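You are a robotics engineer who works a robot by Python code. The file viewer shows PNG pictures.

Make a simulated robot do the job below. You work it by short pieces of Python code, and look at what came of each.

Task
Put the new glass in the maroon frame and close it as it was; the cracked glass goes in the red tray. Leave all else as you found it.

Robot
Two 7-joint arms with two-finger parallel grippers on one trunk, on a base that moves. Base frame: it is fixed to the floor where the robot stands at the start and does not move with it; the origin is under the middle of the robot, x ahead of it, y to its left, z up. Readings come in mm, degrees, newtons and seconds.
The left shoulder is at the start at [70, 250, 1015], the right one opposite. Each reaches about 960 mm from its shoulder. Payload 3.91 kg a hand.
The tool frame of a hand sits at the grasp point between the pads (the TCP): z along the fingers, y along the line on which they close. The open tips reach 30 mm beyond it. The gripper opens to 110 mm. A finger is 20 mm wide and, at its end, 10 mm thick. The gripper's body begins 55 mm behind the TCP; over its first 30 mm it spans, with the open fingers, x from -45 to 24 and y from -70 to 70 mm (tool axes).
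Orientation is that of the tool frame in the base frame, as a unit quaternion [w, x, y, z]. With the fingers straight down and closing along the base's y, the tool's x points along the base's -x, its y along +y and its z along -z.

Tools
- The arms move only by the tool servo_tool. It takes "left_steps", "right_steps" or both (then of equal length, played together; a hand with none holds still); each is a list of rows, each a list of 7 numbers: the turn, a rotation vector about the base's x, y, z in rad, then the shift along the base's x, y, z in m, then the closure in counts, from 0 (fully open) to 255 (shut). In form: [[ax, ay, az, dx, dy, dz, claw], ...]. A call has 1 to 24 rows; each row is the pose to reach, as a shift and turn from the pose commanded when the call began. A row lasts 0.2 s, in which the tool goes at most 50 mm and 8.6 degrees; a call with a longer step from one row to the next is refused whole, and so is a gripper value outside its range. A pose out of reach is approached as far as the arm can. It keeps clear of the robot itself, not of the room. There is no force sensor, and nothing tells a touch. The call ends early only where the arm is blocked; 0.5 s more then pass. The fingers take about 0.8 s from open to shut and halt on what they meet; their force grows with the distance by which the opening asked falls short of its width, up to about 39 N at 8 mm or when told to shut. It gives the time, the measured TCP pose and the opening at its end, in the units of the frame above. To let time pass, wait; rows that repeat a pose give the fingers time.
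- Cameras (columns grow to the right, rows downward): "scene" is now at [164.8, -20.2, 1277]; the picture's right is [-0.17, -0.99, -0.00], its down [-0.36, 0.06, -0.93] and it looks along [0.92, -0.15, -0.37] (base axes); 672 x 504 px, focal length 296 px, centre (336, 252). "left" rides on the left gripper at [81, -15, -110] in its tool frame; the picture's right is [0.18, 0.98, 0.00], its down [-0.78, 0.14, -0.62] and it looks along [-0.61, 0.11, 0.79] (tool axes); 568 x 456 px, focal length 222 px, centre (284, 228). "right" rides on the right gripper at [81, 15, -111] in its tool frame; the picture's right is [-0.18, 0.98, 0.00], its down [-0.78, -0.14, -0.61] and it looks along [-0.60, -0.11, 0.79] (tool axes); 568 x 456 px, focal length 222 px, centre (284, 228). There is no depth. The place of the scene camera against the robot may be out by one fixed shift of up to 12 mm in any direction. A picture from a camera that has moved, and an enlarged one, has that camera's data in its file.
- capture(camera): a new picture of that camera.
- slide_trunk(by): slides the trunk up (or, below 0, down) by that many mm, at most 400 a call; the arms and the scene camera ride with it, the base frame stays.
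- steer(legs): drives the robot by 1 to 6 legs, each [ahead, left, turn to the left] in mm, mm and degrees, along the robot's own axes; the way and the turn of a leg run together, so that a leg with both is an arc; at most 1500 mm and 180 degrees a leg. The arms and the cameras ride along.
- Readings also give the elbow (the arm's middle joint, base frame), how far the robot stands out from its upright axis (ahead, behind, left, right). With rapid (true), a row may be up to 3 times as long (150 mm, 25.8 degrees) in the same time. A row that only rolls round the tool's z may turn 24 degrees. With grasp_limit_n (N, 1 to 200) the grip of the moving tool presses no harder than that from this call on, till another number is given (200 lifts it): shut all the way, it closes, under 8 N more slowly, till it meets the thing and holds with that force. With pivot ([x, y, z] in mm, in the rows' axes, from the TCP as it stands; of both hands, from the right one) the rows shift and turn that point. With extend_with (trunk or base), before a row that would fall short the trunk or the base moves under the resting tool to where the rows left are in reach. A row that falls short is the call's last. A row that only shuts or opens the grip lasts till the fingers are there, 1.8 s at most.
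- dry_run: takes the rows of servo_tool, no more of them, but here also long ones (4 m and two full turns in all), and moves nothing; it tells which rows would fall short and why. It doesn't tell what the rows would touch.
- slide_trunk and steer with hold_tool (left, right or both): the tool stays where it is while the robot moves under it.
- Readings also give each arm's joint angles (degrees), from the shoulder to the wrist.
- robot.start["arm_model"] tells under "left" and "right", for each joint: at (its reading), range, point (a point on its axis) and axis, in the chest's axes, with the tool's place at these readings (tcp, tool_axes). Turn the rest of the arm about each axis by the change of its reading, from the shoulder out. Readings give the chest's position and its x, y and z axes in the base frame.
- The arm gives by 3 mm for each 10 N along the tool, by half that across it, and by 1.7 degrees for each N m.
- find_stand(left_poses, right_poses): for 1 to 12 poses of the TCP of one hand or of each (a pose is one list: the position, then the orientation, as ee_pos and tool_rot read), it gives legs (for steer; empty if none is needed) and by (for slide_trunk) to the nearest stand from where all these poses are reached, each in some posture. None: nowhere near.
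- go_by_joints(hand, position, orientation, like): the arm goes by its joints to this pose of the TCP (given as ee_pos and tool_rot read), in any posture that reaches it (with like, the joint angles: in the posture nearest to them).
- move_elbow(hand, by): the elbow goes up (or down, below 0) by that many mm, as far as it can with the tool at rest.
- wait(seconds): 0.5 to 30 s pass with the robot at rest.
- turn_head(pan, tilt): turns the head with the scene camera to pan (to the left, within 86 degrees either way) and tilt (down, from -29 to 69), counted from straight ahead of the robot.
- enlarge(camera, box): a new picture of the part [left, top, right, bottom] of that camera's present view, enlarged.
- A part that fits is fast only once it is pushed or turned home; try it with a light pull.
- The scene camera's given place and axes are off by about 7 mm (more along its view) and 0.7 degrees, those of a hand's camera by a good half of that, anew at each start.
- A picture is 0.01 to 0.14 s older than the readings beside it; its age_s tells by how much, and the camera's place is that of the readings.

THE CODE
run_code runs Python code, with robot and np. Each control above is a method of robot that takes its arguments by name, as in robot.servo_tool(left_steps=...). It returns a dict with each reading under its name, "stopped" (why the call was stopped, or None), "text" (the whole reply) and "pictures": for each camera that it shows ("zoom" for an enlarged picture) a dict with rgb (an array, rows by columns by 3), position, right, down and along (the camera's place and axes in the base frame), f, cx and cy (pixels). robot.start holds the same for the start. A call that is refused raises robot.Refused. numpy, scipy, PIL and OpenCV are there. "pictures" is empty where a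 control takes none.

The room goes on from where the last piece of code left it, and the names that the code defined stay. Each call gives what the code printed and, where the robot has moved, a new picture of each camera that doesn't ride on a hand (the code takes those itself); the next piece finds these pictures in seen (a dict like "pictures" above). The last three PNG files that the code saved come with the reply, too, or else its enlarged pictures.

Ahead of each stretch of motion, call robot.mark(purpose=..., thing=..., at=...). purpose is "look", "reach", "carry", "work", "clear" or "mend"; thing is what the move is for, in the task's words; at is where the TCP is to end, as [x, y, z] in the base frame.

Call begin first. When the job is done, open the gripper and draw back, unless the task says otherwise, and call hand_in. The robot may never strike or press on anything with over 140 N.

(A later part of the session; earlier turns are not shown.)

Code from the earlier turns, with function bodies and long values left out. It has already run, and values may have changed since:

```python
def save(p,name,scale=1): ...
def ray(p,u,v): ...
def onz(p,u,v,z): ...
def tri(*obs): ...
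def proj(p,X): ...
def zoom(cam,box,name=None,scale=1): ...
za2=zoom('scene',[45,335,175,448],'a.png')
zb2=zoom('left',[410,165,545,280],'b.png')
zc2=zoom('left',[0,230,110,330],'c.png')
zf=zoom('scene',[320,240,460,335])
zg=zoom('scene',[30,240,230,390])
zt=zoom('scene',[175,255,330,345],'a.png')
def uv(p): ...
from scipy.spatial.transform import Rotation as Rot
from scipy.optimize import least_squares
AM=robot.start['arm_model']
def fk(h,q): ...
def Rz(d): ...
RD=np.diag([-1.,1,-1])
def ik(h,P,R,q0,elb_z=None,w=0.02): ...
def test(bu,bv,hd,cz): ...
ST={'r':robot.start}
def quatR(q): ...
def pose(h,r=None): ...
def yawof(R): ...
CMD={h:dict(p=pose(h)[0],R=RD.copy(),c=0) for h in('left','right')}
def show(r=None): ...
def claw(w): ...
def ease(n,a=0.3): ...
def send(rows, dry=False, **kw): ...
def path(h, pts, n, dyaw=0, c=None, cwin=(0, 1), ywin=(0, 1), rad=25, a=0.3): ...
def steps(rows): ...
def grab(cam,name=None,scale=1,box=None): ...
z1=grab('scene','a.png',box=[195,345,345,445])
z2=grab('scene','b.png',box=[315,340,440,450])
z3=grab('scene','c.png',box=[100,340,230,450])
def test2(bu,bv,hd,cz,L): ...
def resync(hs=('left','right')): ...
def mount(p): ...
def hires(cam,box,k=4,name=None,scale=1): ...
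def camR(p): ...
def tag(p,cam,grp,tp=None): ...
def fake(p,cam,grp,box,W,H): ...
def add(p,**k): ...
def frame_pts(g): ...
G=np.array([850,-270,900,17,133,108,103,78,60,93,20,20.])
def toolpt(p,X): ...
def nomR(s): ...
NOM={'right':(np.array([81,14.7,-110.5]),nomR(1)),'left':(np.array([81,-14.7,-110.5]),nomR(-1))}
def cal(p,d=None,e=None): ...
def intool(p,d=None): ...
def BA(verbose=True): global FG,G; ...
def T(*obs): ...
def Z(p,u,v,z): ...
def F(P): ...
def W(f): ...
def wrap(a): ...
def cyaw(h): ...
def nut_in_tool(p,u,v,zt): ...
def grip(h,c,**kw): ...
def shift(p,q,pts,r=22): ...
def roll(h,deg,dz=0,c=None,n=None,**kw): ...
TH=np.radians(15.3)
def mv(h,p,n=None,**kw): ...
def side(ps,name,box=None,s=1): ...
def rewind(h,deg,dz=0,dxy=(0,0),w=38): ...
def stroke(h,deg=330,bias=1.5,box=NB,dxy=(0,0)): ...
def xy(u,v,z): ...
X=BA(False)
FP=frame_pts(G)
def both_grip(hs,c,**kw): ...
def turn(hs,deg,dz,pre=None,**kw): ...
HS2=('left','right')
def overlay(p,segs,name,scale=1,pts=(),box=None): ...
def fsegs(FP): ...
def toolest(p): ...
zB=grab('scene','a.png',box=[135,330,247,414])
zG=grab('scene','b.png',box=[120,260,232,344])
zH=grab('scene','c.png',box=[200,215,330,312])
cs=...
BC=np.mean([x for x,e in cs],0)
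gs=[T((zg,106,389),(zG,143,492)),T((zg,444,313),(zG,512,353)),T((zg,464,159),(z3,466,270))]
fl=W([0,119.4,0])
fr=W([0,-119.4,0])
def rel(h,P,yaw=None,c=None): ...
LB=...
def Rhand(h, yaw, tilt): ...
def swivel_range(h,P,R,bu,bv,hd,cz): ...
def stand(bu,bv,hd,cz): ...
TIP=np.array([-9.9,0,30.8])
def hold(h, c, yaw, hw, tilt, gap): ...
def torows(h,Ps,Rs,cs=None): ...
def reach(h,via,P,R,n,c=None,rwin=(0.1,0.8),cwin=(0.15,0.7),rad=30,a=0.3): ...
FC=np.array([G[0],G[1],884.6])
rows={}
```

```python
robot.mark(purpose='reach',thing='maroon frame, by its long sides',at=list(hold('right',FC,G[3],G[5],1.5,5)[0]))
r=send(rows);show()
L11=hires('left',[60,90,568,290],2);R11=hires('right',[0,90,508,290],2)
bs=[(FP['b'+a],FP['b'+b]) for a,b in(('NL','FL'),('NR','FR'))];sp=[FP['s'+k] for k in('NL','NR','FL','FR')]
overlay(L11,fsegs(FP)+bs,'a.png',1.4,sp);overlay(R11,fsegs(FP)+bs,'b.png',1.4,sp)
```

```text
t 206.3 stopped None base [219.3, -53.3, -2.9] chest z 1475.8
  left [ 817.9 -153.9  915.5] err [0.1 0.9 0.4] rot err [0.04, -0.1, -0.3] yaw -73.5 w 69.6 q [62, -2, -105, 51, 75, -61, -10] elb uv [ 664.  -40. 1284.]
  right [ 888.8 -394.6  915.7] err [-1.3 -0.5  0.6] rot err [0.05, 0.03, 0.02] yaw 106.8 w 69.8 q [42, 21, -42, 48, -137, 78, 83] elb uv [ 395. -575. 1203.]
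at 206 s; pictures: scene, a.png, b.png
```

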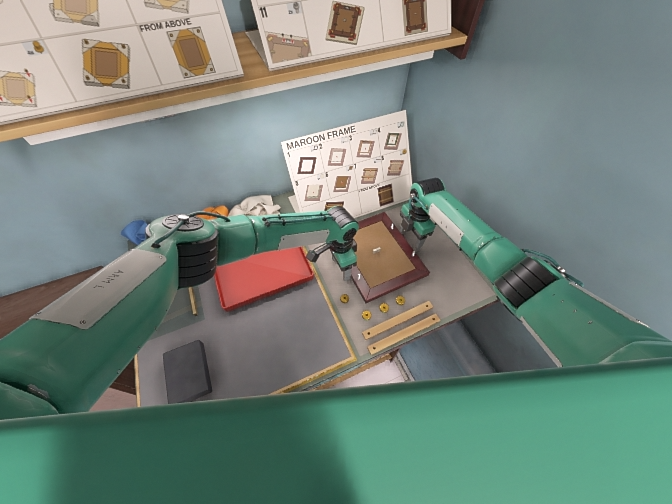

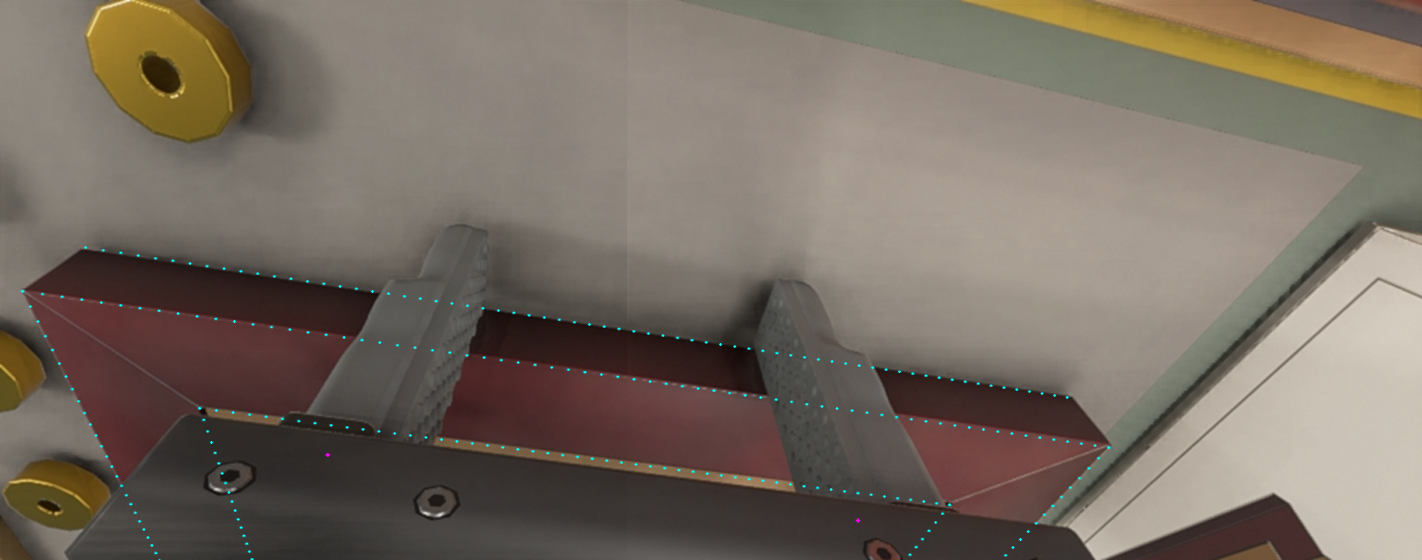

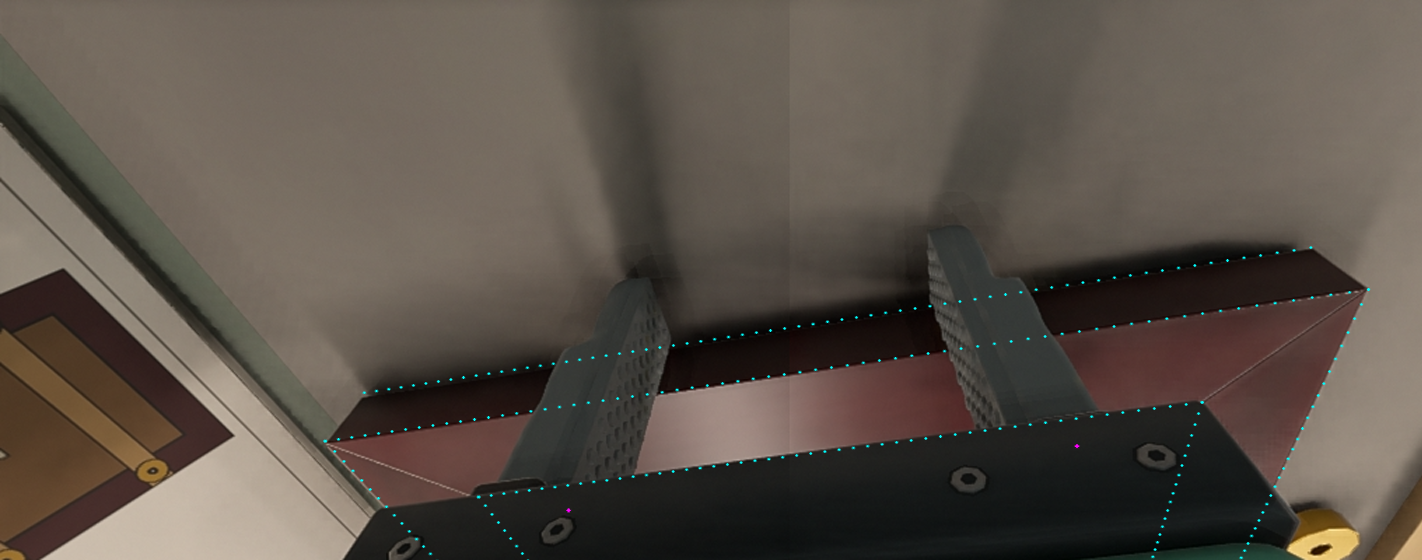

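```python
HOLD={}
def duo(keys,n,hw,tilt,a=0.3,rad=25,dry=False,ywin=(0,1),**kw):
    # keys: list of (centre xyz, yaw, gap); starts from HOLD
    c0,y0,g0=HOLD['c'],HOLD['yaw'],HOLD['gap'];CMD['tmp']=dict(p=c0,c=0)
    X=path('tmp',[k[0] for k in keys],n,rad=rad,a=a)[:,3:6]*1000+c0;del CMD['tmp']
    s=ease(n,a);ys=y0+(keys[-1][1]-y0)*np.clip((s-ywin[0])/(ywin[1]-ywin[0]),0,1);gs=g0+(keys[-1][2]-g0)*s;rows={}
    t0=HOLD.get('tilt',tilt);ts=t0+(tilt-t0)*s
    for h in HS2:
        PR=[hold(h,X[i],ys[i],hw,ts[i],gs[i]) for i in range(n)];rows[h]=torows(h,[p for p,_ in PR],[R for _,R in PR])
    if dry: return [steps(rows[h]) for h in HS2],send(rows,dry=True)
    r=send(rows,**kw);HOLD.update(c=X[-1],yaw=ys[-1],gap=gs[-1],tilt=tilt);return r
HOLD.update(c=FC,yaw=G[3],gap=5,tilt=1.5)
robot.mark(purpose='reach',thing='maroon frame, by its long sides',at=list(hold('right',FC,G[3],G[5],1.5,-3.5)[0]))
duo([(FC,G[3],-3.5)],4,G[5],1.5);show()
La=hires('left',[60,150,460,290],2);Ra=hires('right',[100,150,500,290],2)
robot.mark(purpose='carry',thing='maroon frame to the block',at=list(CMD['right']['p']+[0,0,15]))
duo([(FC+[0,0,15],G[3],-3.5)],4,G[5],1.5);show()
Lb=hires('left',[60,150,460,290],2);Rb=hires('right',[100,150,500,290],2)
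side([La,Ra],'a.png');side([Lb,Rb],'b.png');hires('scene',[320,200,440,315],6,'c.png');
```

```text
t 207.4 stopped None base [219.3, -53.3, -2.9] chest z 1475.8
  left [ 820.3 -158.7  915.3] err [0.  4.2 0.2] rot err [0.66, 0.16, 0.18] yaw -73.0 w 69.6 q [62, -4, -105, 48, 75, -62, -10] elb uv [ 659.  -52. 1281.]
  right [ 887.7 -390.   915.6] err [ 0.  -4.   0.5] rot err [-0.43, -0.04, 0.18] yaw 107.0 w 69.8 q [42, 21, -42, 50, -138, 78, 84] elb uv [ 396. -575. 1202.]
t 208.6 stopped None base [219.3, -53.3, -2.9] chest z 1475.8
  left [ 820.  -159.7  929.6] err [-0.3  3.2 -0.5] rot err [0.57, 0.22, 0.02] yaw -73.2 w 69.6 q [63, -3, -104, 52, 75, -63, -9] elb uv [ 665.  -42. 1288.]
  right [ 888.2 -390.2  930.5] err [ 0.5 -4.2  0.4] rot err [-0.61, 0.1, 0.02] yaw 106.8 w 69.8 q [42, 22, -42, 52, -138, 80, 86] elb uv [ 390. -580. 1206.]
at 209 s; pictures: scene, a.png, b.png, c.png
```

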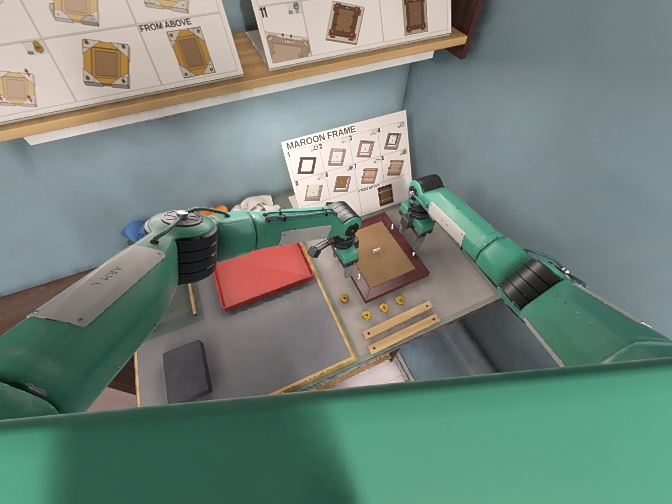

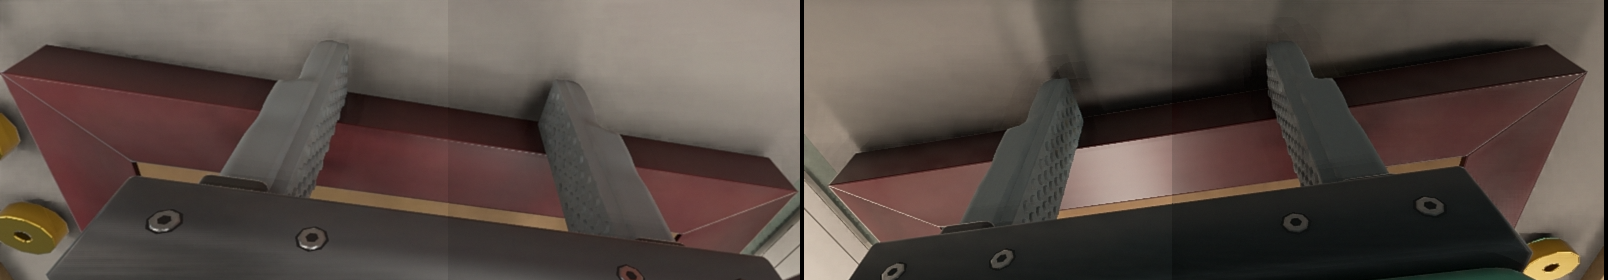

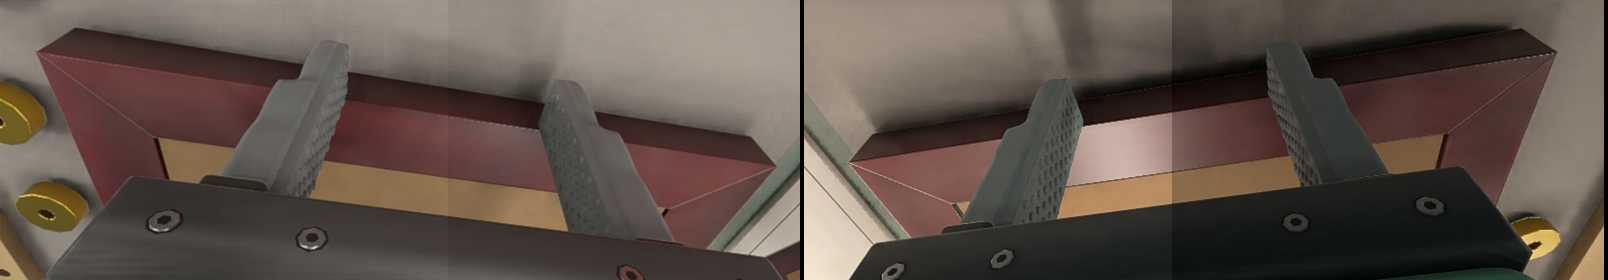

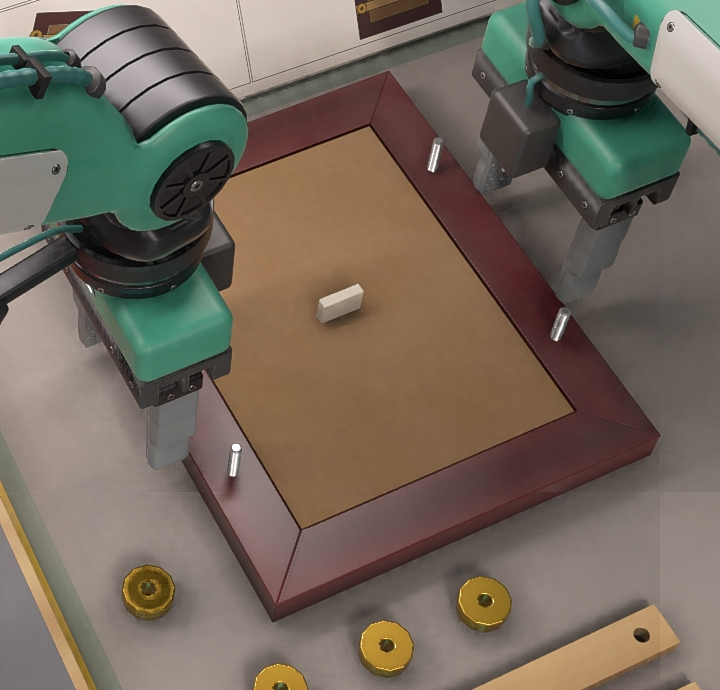

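```python
def fit_tool(p,obs):
    # pose of the hand from known points
    def f(e):
        q=cal(p,e=e);return np.r_[np.concatenate([proj(q,X)-[u,v] for X,u,v in obs])/0.7,e[:3]/5,e[3:]/0.5]
    s=least_squares(f,np.zeros(6));q=cal(p,e=s.x)
    return q['P']-p['cp'],Rot.from_matrix(q['Rt']@p['cR'].T).as_rotvec(degrees=True).round(2).tolist(),np.abs(s.fun[:-6]).max().round(1)
print(fit_tool(La,[(FP['oNL'],4,72),(FP['bNL'],48,45),(FP['oFL'],794,191),(FP['bFL'],769,157),(FP['iNL'],132,161),(FP['iFL'],682,236)]))
print(fit_tool(Lb,[(FP['oNL'],38,52),(FP['bNL'],77,29),(FP['oFL'],774,167),(FP['bFL'],751,138),(FP['iNL'],154,137),(FP['iFL'],670,210)]))
print(fit_tool(Ra,[(FP['oNR'],1586-804,72),(FP['bNR'],1549-804,45),(FP['oFR'],830-804,186),(FP['bFR'],857-804,154),(FP['iNR'],1466-804,156)]))
print(fit_tool(Rb,[(FP['oNR'],1556-804,53),(FP['bNR'],1524-804,30),(FP['oFR'],850-804,163),(FP['bFR'],874-804,135),(FP['iNR'],1447-804,133),(FP['iFR'],953-804,205)]))
a=grab('left','a.png',box=[300,165,395,241]);b=grab('right','b.png',box=[185,165,280,241])
```

```text
(array([ 1. ,  4.1, -0.1]), [0.68, 0.41, -0.13], np.float64(4.5))
(array([ 0.4,  3.9, -1.2]), [0.75, 0.37, -0.06], np.float64(3.5))
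(array([ 0.8, -3.9,  0.4]), [0.12, 0.12, -0.1], np.float64(4.8))
(array([ 0.7, -4. , -0.7]), [-0.15, 0.09, -0.09], np.float64(4.6))
at 209 s; pictures: a.png, b.png
```

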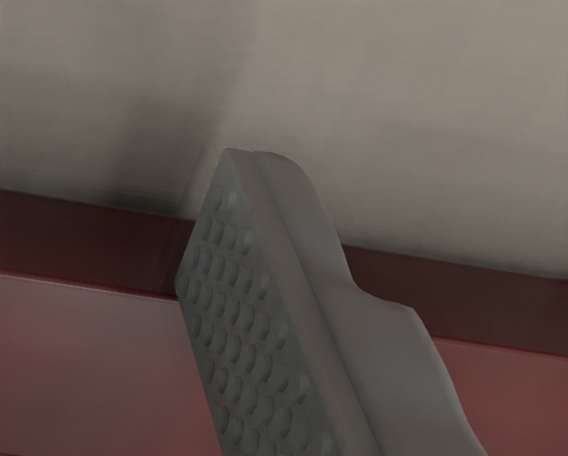

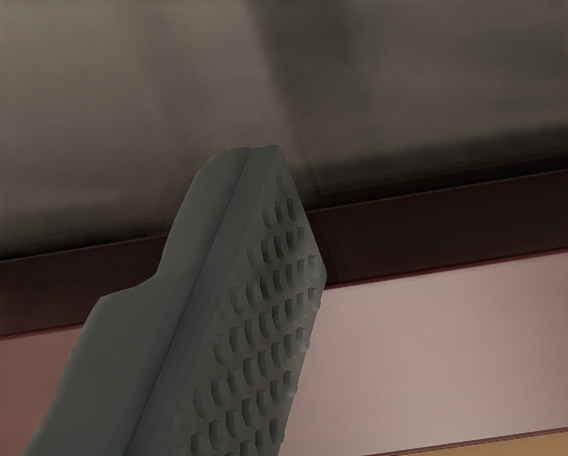

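```python
STUD={'left':np.array([-G[8],G[9],0]),'right':np.array([G[8],-G[9],0])}
rows={}
for h in HS2:
    s=1 if h=='left' else -1;f0=F(CMD[h]['p']);st=STUD[h]
    via=[W([f0[0],f0[1]+s*9,f0[2]+2]),W([st[0],f0[1]+s*9,934.5])];P=W([st[0],st[1],934.5])
    rows[h]=reach(h,via,P,Rhand(h,G[3],0),9,c=claw(26),cwin=(0.1,0.7),rad=12);print(steps(rows[h]))
print(send(rows,dry=True))
robot.mark(purpose='mend',thing='maroon frame, by two studs',at=list(P))
r=send(rows);show()
La=hires('left',[130,120,430,290],3);Ra=hires('right',[140,120,440,290],3)
overlay(La,fsegs(FP),'a.png',1,sp);overlay(Ra,fsegs(FP),'b.png',1,sp)
```

```text
(np.float64(15.1), np.float64(0.3))
(np.float64(15.1), np.float64(0.3))
every row is in reach
t 211.6 stopped None base [219.3, -53.3, -2.9] chest z 1475.4
  left [ 765.7 -200.7  936.1] err [-1.6  0.9  1.6] rot err [-0.07, -0.09, 0.11] yaw -73.1 w 26.2 q [63, -5, -106, 57, 72, -65, 1] elb uv [ 659.  -61. 1289.]
  right [ 940.  -346.7  936.2] err [-0.7  0.6  1.7] rot err [0.37, 0.3, 0.02] yaw 106.8 w 26.5 q [51, 12, -45, 35, -138, 76, 83] elb uv [ 459. -535. 1237.]
at 212 s; pictures: scene, a.png, b.png
```

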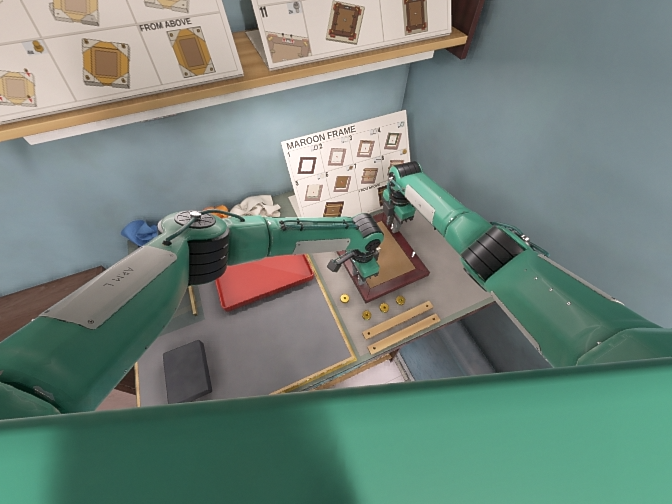

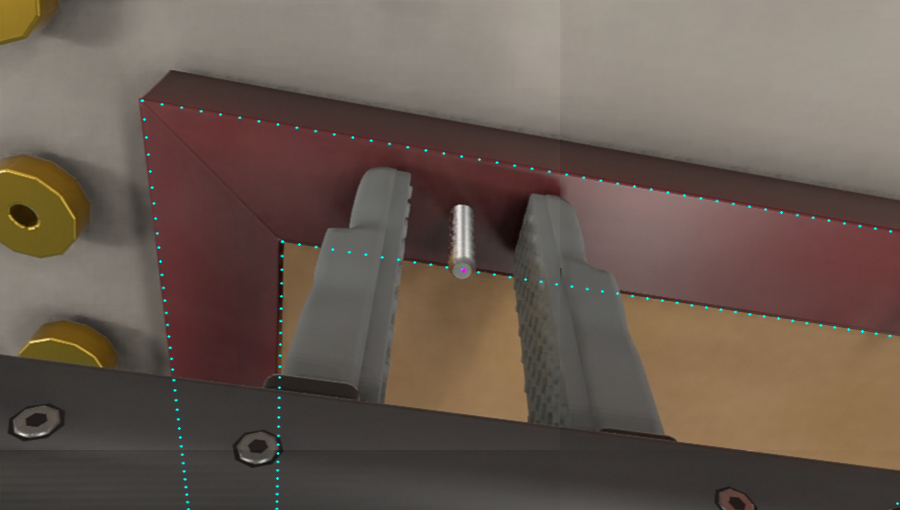

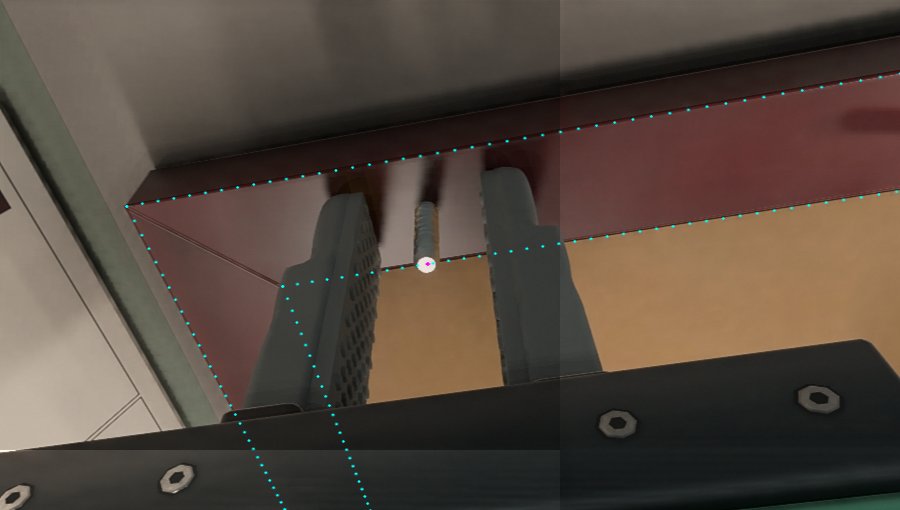

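```python
both_grip(HS2,255);show()
La=hires('left',[130,120,430,290],3);Ra=hires('right',[140,120,440,290],3)
robot.mark(purpose='carry',thing='maroon frame to the block',at=list(CMD['right']['p']+[0,0,8]))
r=send({h:path(h,[CMD[h]['p']+[0,0,8]],3) for h in HS2});show()
Lb=hires('left',[130,120,430,290],3);Rb=hires('right',[140,120,440,290],3)
side([La,Ra],'a.png',s=.85);side([Lb,Rb],'b.png',s=.85);hires('scene',[320,200,440,315],6,'c.png');
```

```text
t 212.2 stopped None base [219.3, -53.3, -2.9] chest z 1475.4
  left [ 765.7 -200.6  935.9] err [-1.6  1.   1.4] rot err [-0.0, 0.0, 0.11] yaw -73.1 w 5.0 q [63, -5, -106, 57, 72, -65, 1] elb uv [ 659.  -61. 1289.]
  right [ 940.2 -346.3  935.9] err [-0.5  1.   1.4] rot err [0.25, -0.04, -0.07] yaw 106.7 w 5.0 q [50, 12, -45, 35, -138, 75, 83] elb uv [ 459. -538. 1233.]
t 213.3 stopped None base [219.3, -53.3, -2.9] chest z 1475.5
  left [ 767.6 -200.4  941.7] err [ 0.3  1.2 -0.8] rot err [-0.07, -0.09, 0.18] yaw -73.0 w 5.0 q [64, -5, -107, 58, 73, -65, 2] elb uv [ 659.  -57. 1295.]
  right [ 939.9 -348.   942.1] err [-0.8 -0.7 -0.4] rot err [0.41, -0.02, 0.11] yaw 106.9 w 5.0 q [50, 13, -45, 37, -138, 76, 84] elb uv [ 456. -539. 1238.]
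at 213 s; pictures: scene, a.png, b.png, c.png
```

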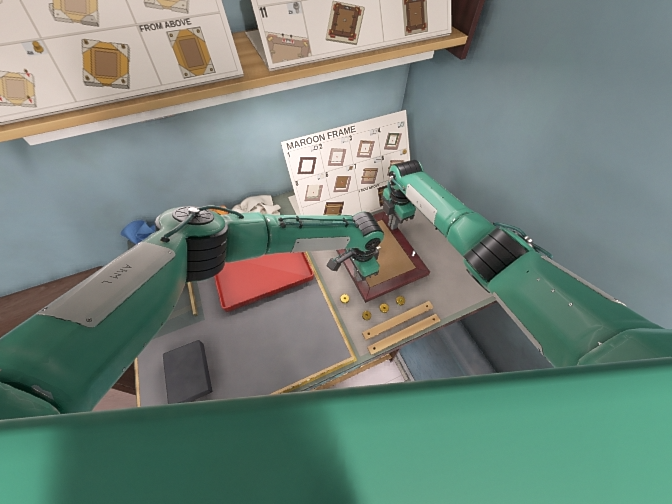

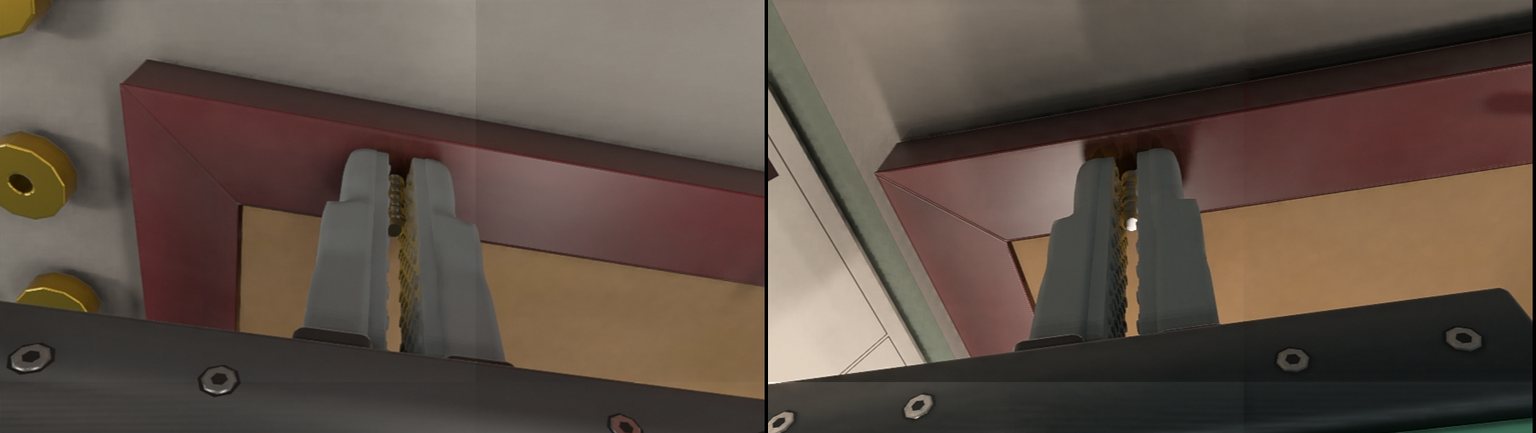

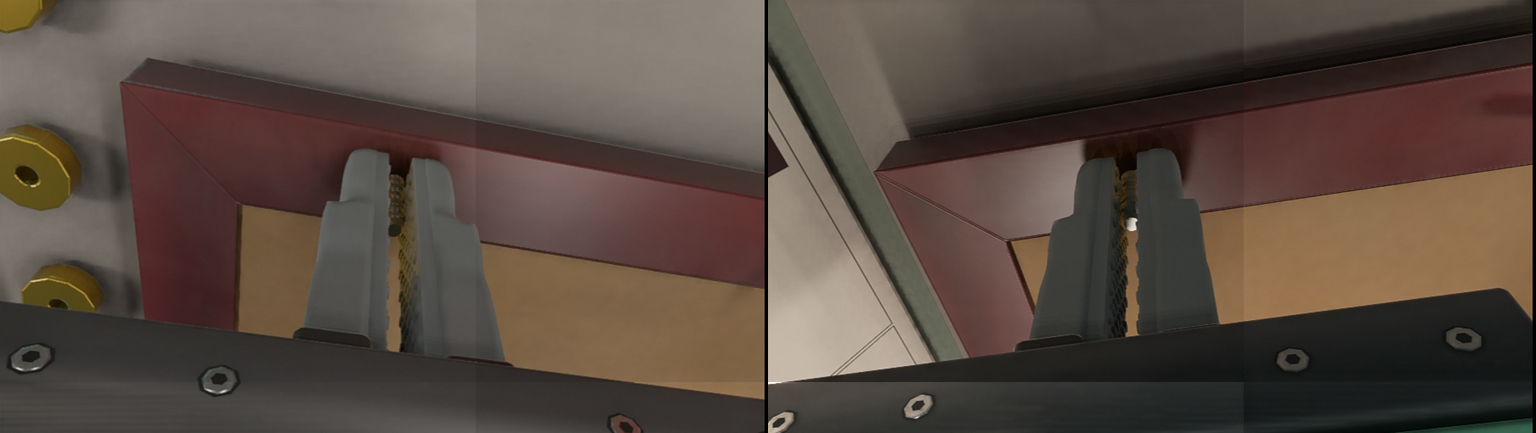

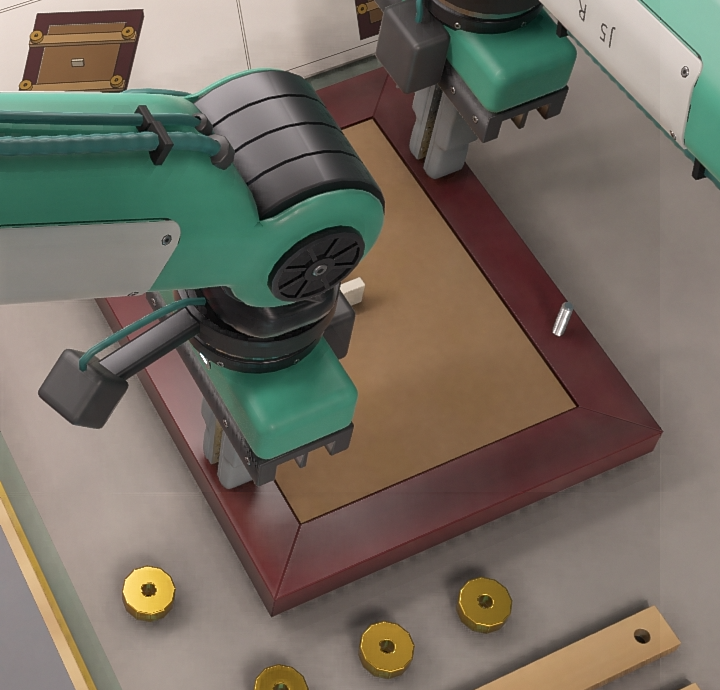

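```python
OBJ={}
def attach(c,yaw):
    OBJ.clear();OBJ.update(c=np.array(c,float),yaw=yaw,rel={h:(Rz(-yaw)@(CMD[h]['p']-c),Rz(-yaw)@CMD[h]['R']) for h in HS2})
def carry(pts,yaw,n,rad=30,a=0.3,ywin=(0.1,0.9),dry=False,**kw):
    c0=OBJ['c'];CMD['tmp']=dict(p=c0,c=0);X=path('tmp',pts,n,rad=rad,a=a)[:,3:6]*1000+c0;del CMD['tmp']
    ys=OBJ['yaw']+(yaw-OBJ['yaw'])*np.clip((ease(n,a)-ywin[0])/(ywin[1]-ywin[0]),0,1)
    rows={h:torows(h,[X[i]+Rz(ys[i])@OBJ['rel'][h][0] for i in range(n)],[Rz(y)@OBJ['rel'][h][1] for y in ys]) for h in HS2}
    if dry: return [steps(rows[h]) for h in HS2],send(rows,dry=True)
    r=send(rows,**kw);OBJ.update(c=X[-1],yaw=ys[-1]);return r
FRAME0=G.copy()
attach([G[0],G[1],880.45+8],G[3])   # z: underside of the frame (as commanded)
c=OBJ['c'];pts=[c+[0,0,70],xy(690,-440,1005)]
print(carry(pts,G[3],9,dry=True))
robot.mark(purpose='carry',thing='maroon frame to the block',at=list(xy(655,11,946)))
carry(pts,G[3],9);show()
def steer_to(bu,bv,hd):
    x,y,h0=ST['r']['robot x, y, heading'];t=xy(bu,bv,0);turn_=hd+np.degrees(TH)-h0
    d=Rz(-h0-turn_/2)@(t-[x,y,0]);k=np.sinc(np.radians(turn_)/2/np.pi);leg=[float(d[0]/k),float(d[1]/k),float(turn_)]
    r=robot.steer(legs=[leg]);ST['r']=r;x1,y1,h1=r['robot x, y, heading'];Rr=Rz(h1-h0)
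    f=lambda p:Rr@(np.array(p)-[x,y,0])+[x1,y1,0]
    for h in HS2: CMD[h]['p']=f(CMD[h]['p']);CMD[h]['R']=Rr@CMD[h]['R']
    if OBJ: OBJ['c']=f(OBJ['c']);OBJ['yaw']+=h1-h0
    if HOLD: HOLD['c']=f(HOLD['c']);HOLD['yaw']+=h1-h0
    print('leg',np.round(leg,1),'base uv',uv([x1,y1,0]),h1-np.degrees(TH),r['stopped']);return r
steer_to(120,115,0);show()
```

```text
([(np.float64(24.9), np.float64(0.0)), (np.float64(24.9), np.float64(0.0))], 'every row is in reach')
t 215.6 stopped None base [219.3, -53.3, -2.9] chest z 1474.8
  left [ 694.8 -168.3 1058.9] err [-0.1  1.2 -0.1] rot err [-0.07, -0.09, 0.11] yaw -73.1 w 5.0 q [74, 5, -105, 90, 73, -74, 20] elb uv [ 713.    2. 1359.]
  right [ 867.1 -315.2 1059.9] err [-1.2 -0.   0.9] rot err [0.18, -0.14, 0.02] yaw 106.8 w 5.0 q [43, 24, -42, 77, -137, 98, 101] elb uv [ 386. -597. 1213.]
leg [-112.4  210.1   18.2] base uv [118.8 117.3   0. ] 0.29999999999999716 None
t 217.9 stopped None base [83.6, 144.5, 15.6] chest z 1474.4
  left [ 574.7  182.4 1059.7] err [ 3.2 -2.8  0.7] rot err [0.1, -0.05, -0.24] yaw -54.9 w 5.0 q [74, 5, -105, 90, 73, -74, 20] elb uv [ 575.  379. 1361.]
  right [ 784.1   98.  1060.2] err [ 1.9 -4.1  1.2] rot err [0.26, -0.0, -0.34] yaw 125.0 w 5.0 q [43, 24, -42, 77, -136, 98, 101] elb uv [ 454. -287. 1214.]
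at 218 s; pictures: scene
```

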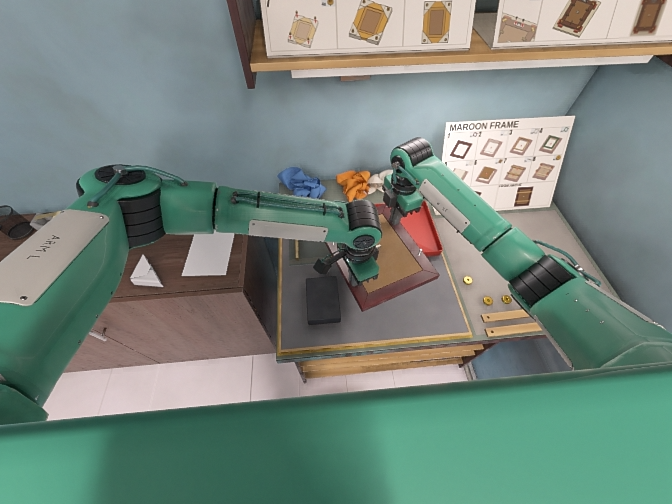

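```python
def camtcp(p):
    m,Rm=NOM[p['cam']];R=camR(p)@Rm.T;return np.array(p['position'])-R@m,R
for h in HS2:
    p=grab(h);P,R=camtcp(p);print(h,P-CMD[h]['p'],Rot.from_matrix(R@CMD[h]['R'].T).as_rotvec(degrees=True).round(2).tolist())
S12=hires('scene',[270,225,480,360],6)
def rect(c,yaw,a,b): 
    P=[np.array(c)+Rz(yaw)@[x*a,y*b,0] for x,y in((-1,1),(-1,-1),(1,-1),(1,1))];return [(P[i],P[(i+1)%4]) for i in range(4)]
BYAW=15.7;NG=xy(836.3,122.3,910);NYAW=15.7
overlay(S12,rect(BC,BYAW,64.5,45)+rect(NG,NYAW,102,78),'a.png',1,[X['grey'],X['paper'],X['tape']])
```

```text
left [ 2.7 -3.2  0.8] [-0.04, 0.04, -0.19]
right [ 2.6 -4.5 -0.1] [0.3, 0.05, -0.27]
at 218 s; pictures: a.png
```

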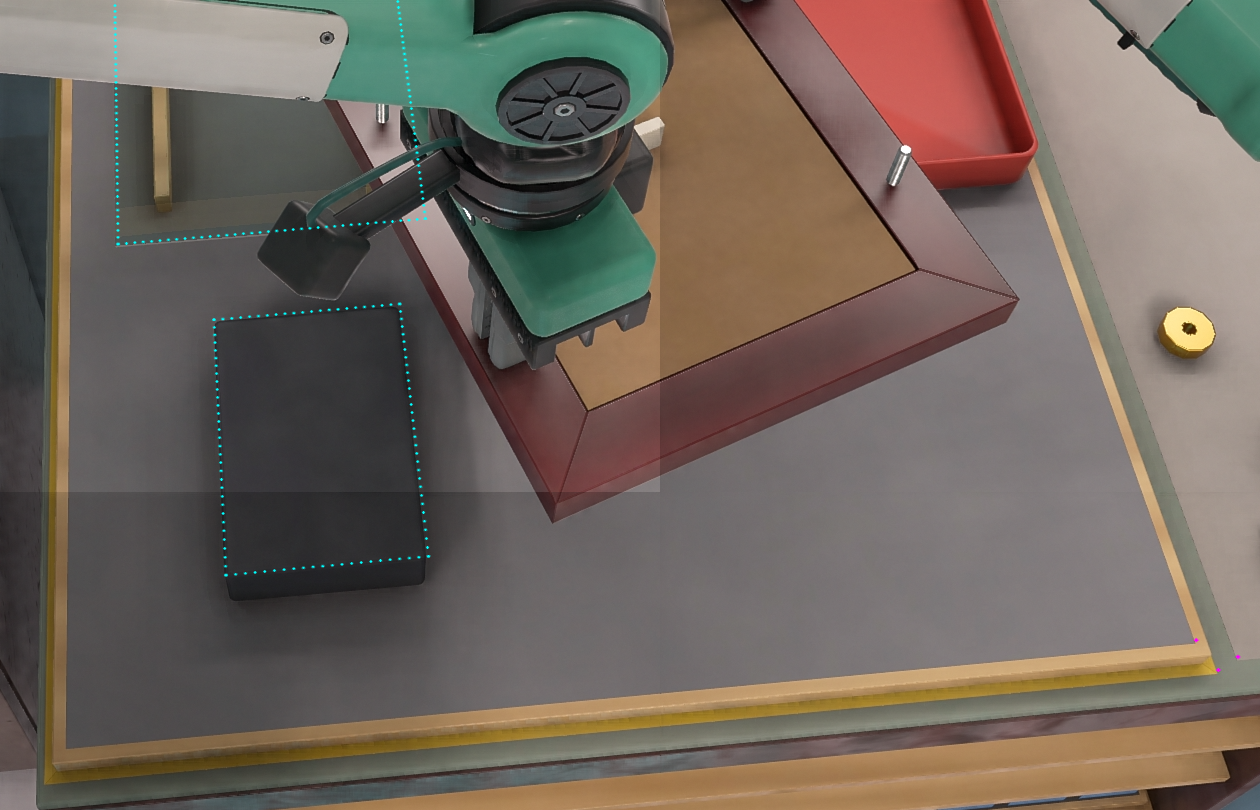

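```python
def fixcmd(dz=True):
    # after a move of base or trunk: one rigid correction of both commanded poses from the readings and cameras
    E=[];Y=[]
    for h in HS2:
        P,R=camtcp(grab(h));p,Rr=pose(h)
        E.append((P+p)/2-CMD[h]['p']);Y+=[Rot.from_matrix(r_@CMD[h]['R'].T).as_rotvec(degrees=True)[2] for r_ in(R,Rr)]
    e=np.mean(E,0);y=np.mean(Y);m=(CMD['left']['p']+CMD['right']['p'])/2
    if not dz: e[2]=0
    f=lambda p:Rz(y)@(np.array(p)-m)+m+e
    for h in HS2: CMD[h]['p']=f(CMD[h]['p']);CMD[h]['R']=Rz(y)@CMD[h]['R']
    for O in(OBJ,HOLD):
        if O: O['c']=f(O['c']);O['yaw']+=y
    print('corrected by',e,round(y,2))
HOLD.clear();fixcmd(False)
FB=xy(593,106.6,1005)
print(carry([FB],15.6,8,dry=True))
carry([FB],15.6,8);show()
def trunk(by):
    r=robot.slide_trunk(by=by);ST['r']=r
    for h in HS2: CMD[h]['p']=CMD[h]['p']+[0,0,by]
    for O in(OBJ,HOLD):
        if O: O['c']=O['c']+[0,0,by]
    return r
trunk(-68);show()
def fmodel(c,yaw): 
    g=G.copy();g[:4]=[c[0],c[1],c[2]+G[11],yaw];return frame_pts(g)
S13=hires('scene',[250,225,430,360],6)
fp=fmodel(OBJ['c'],OBJ['yaw']);overlay(S13,fsegs(fp)+rect(BC,BYAW,64.5,45)+rect(NG,NYAW,102,78),'a.png',1,[fp['s'+k] for k in('NL','NR','FL','FR')])
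```

```text
corrected by [ 2.6 -3.7  0. ] -0.26
([(np.float64(35.1), np.float64(4.3)), (np.float64(32.3), np.float64(4.3))], 'every row is in reach')
t 220.1 stopped None base [83.8, 144.3, 15.5] chest z 1475.2
  left [ 458.   335.6 1061.8] err [-0.7  1.7  2.8] rot err [-0.16, -0.02, 0.09] yaw -74.3 w 5.0 q [77, 30, -113, 118, 64, -70, 5] elb uv [ 535.  548. 1386.]
  right [ 629.1  185.  1059.5] err [0.1 0.3 0.5] rot err [0.41, -0.03, -0.16] yaw 105.4 w 5.0 q [38, 23, -54, 99, -136, 102, 144] elb uv [ 431. -277. 1185.]
t 221.5 stopped None base [83.8, 144.3, 15.5] chest z 1406.2
  left [457.3 335.1 993.6] err [-1.4  1.2  2.6] rot err [-0.09, 0.07, 0.09] yaw -74.3 w 5.0 q [77, 30, -114, 118, 64, -70, 6] elb uv [ 535.  546. 1322.]
  right [629.  185.4 993.1] err [0.  0.7 2.1] rot err [0.43, -0.19, -0.07] yaw 105.5 w 5.0 q [38, 23, -54, 99, -136, 102, 144] elb uv [ 427. -277. 1118.]
at 221 s; pictures: scene, a.png
```

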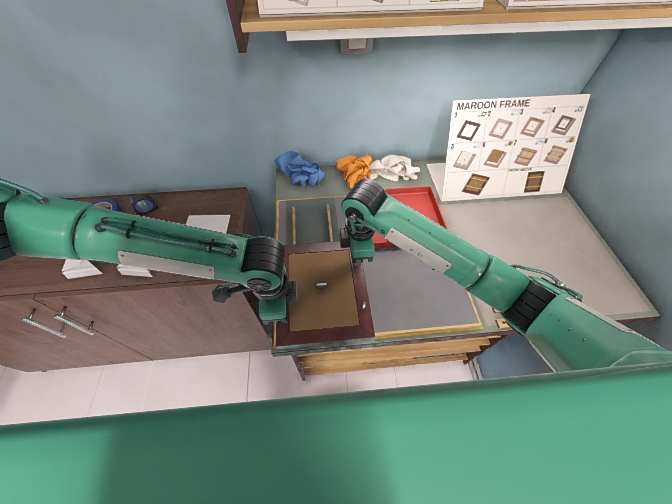

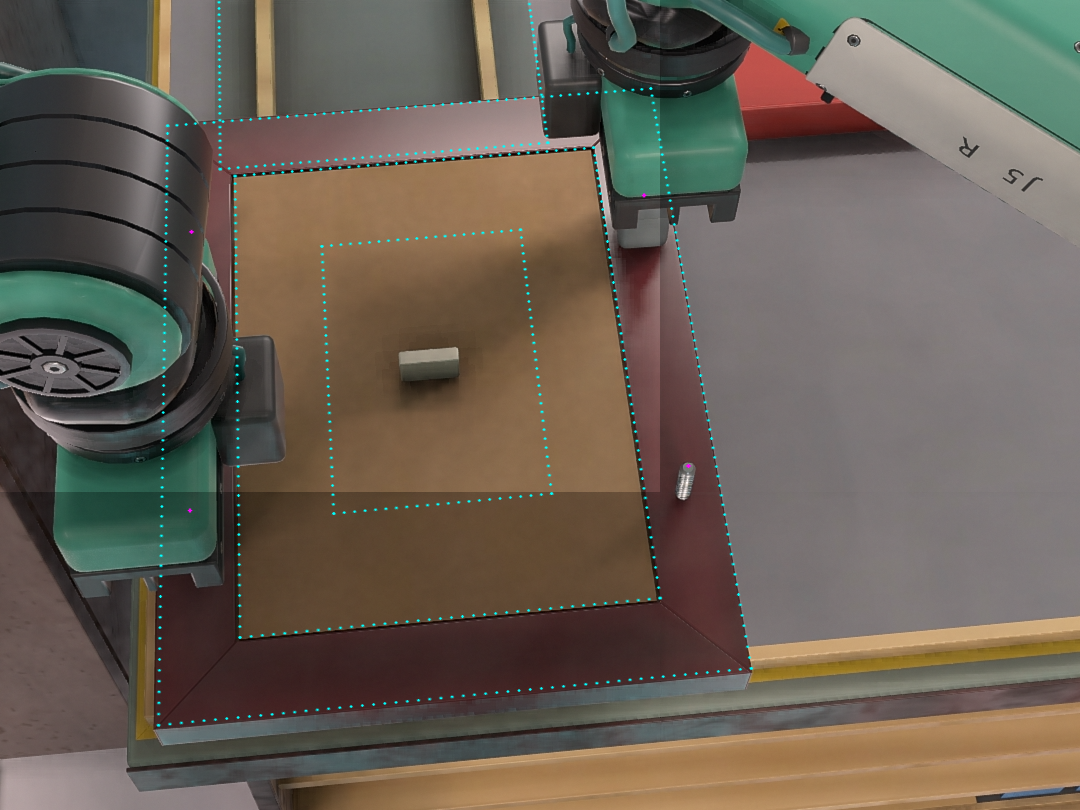

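```python
c=OBJ['c'].copy();c[2]=895
carry([c],OBJ['yaw'],9);show()
L14=hires('left',[100,120,500,290],3,'a.png');R14=hires('right',[70,120,470,290],3,'b.png');S14=hires('scene',[250,225,430,360],6,'c.png')
```

```text
t 223.8 stopped None base [83.8, 144.3, 15.5] chest z 1406.1
  left [458.1 335.2 950.9] err [-0.6  1.3  1.9] rot err [-0.16, -0.02, 0.09] yaw -74.3 w 5.0 q [73, 29, -115, 114, 61, -67, 5] elb uv [ 533.  540. 1296.]
  right [628.1 184.8 951.2] err [-0.9  0.1  2.2] rot err [0.43, -0.19, -0.07] yaw 105.5 w 5.0 q [36, 22, -56, 95, -139, 97, 143] elb uv [ 418. -276. 1110.]
at 224 s; pictures: scene, a.png, b.png, c.png
```

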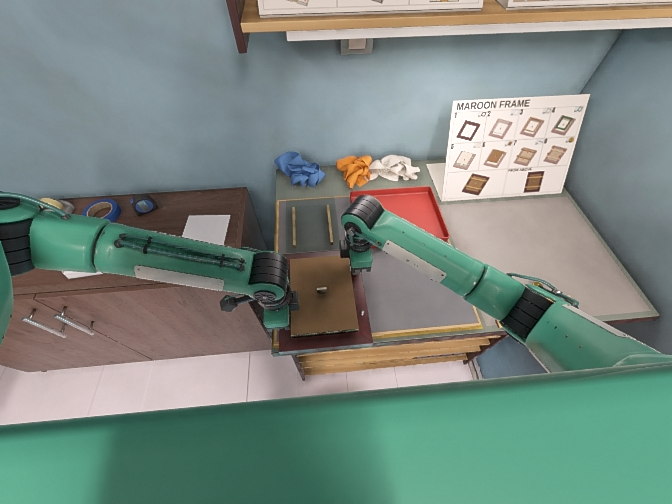

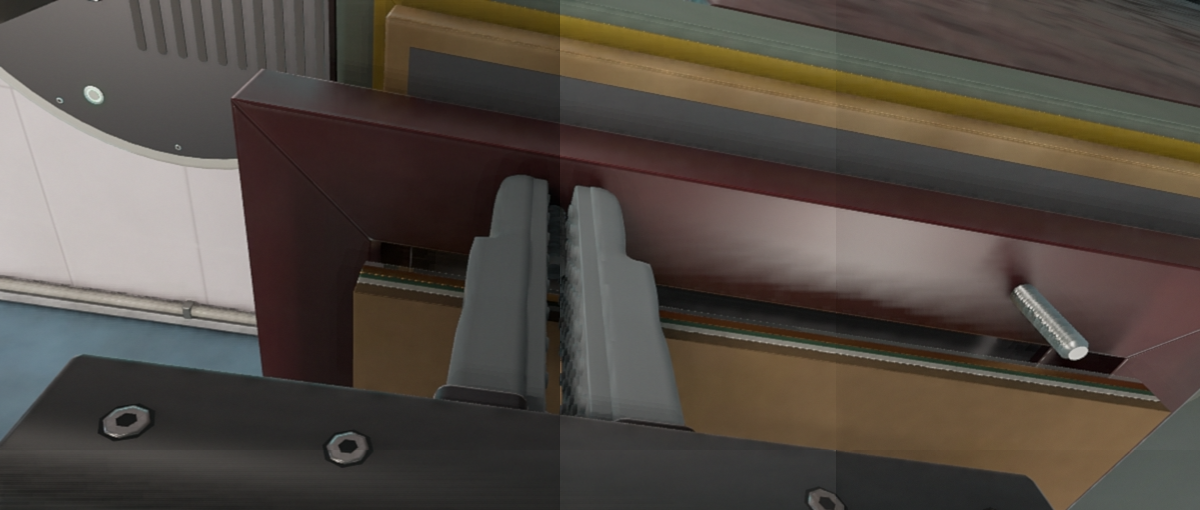

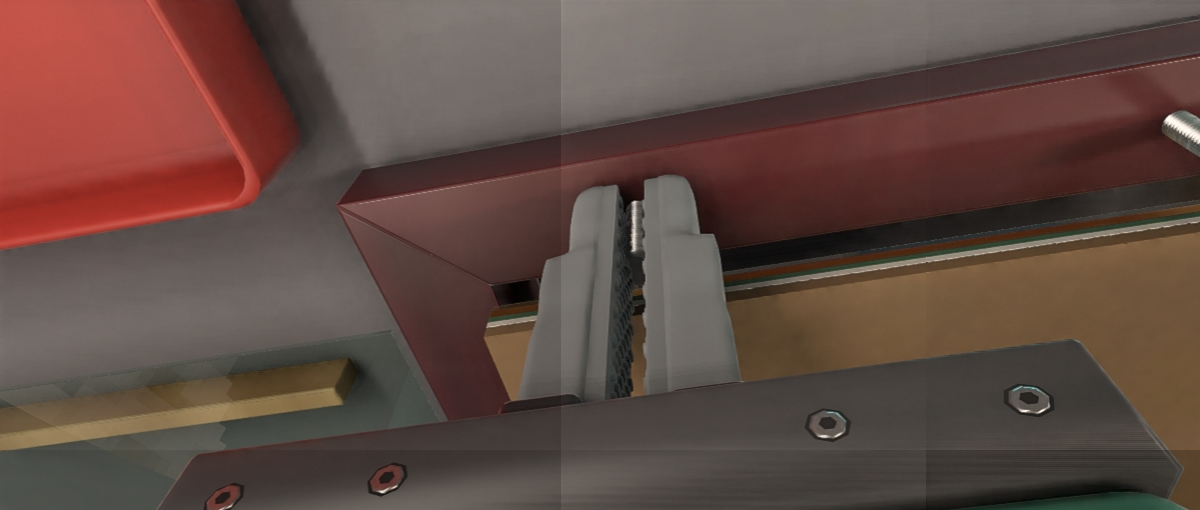

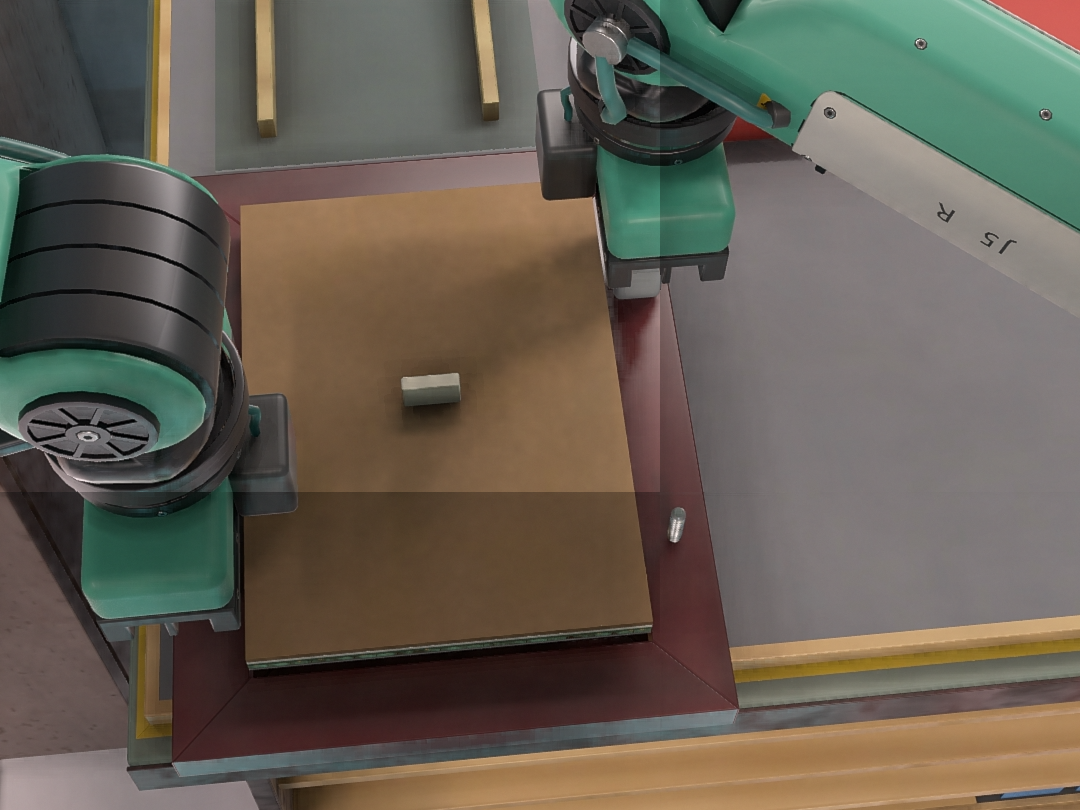

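```python
c=OBJ['c'].copy();c[2]=889.8
carry([c],OBJ['yaw'],3);show()
robot.mark(purpose='clear',thing='maroon frame',at=list(CMD['right']['p']))
both_grip(HS2,claw(26));show()
for h in HS2:
    p=grab(h);P,R=camtcp(p);print(h,P-CMD[h]['p'],Rot.from_matrix(R@CMD[h]['R'].T).as_rotvec(degrees=True).round(2).tolist())
L15=hires('left',[160,140,500,280],6);R15=hires('right',[170,140,510,280],6);S15=hires('scene',[265,230,385,360],6)
save(L15,'a.png',0.78);save(R15,'b.png',0.78);save(S15,'c.png',1.5)
```

```text
t 224.5 stopped None base [83.8, 144.3, 15.5] chest z 1406.9
  left [458.1 335.4 947.8] err [-0.6  1.5  4. ] rot err [-0.23, -0.11, 0.09] yaw -74.3 w 5.0 q [73, 29, -115, 113, 60, -67, 5] elb uv [ 534.  541. 1290.]
  right [627.8 184.2 947.9] err [-1.2 -0.5  4.1] rot err [0.34, -0.12, -0.07] yaw 105.5 w 5.0 q [35, 22, -56, 94, -139, 97, 143] elb uv [ 419. -274. 1109.]
t 225.8 stopped None base [83.7, 144.3, 15.5] chest z 1406.8
  left [457.8 333.8 945.3] err [-0.9 -0.1  1.5] rot err [0.25, -0.05, -0.07] yaw -74.5 w 26.1 q [73, 28, -116, 113, 60, -67, 5] elb uv [ 534.  536. 1289.]
  right [629.7 183.9 943.3] err [ 0.7 -0.8 -0.5] rot err [0.34, -0.12, -0.07] yaw 105.5 w 26.1 q [35, 22, -56, 94, -139, 97, 142] elb uv [ 419. -274. 1109.]
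left [0.5 1.1 0.4] [0.19, -0.06, 0.01]
right [ 1.5 -0.9  0.5] [0.16, 0.11, -0.25]
at 226 s; pictures: scene, a.png, b.png, c.png
```

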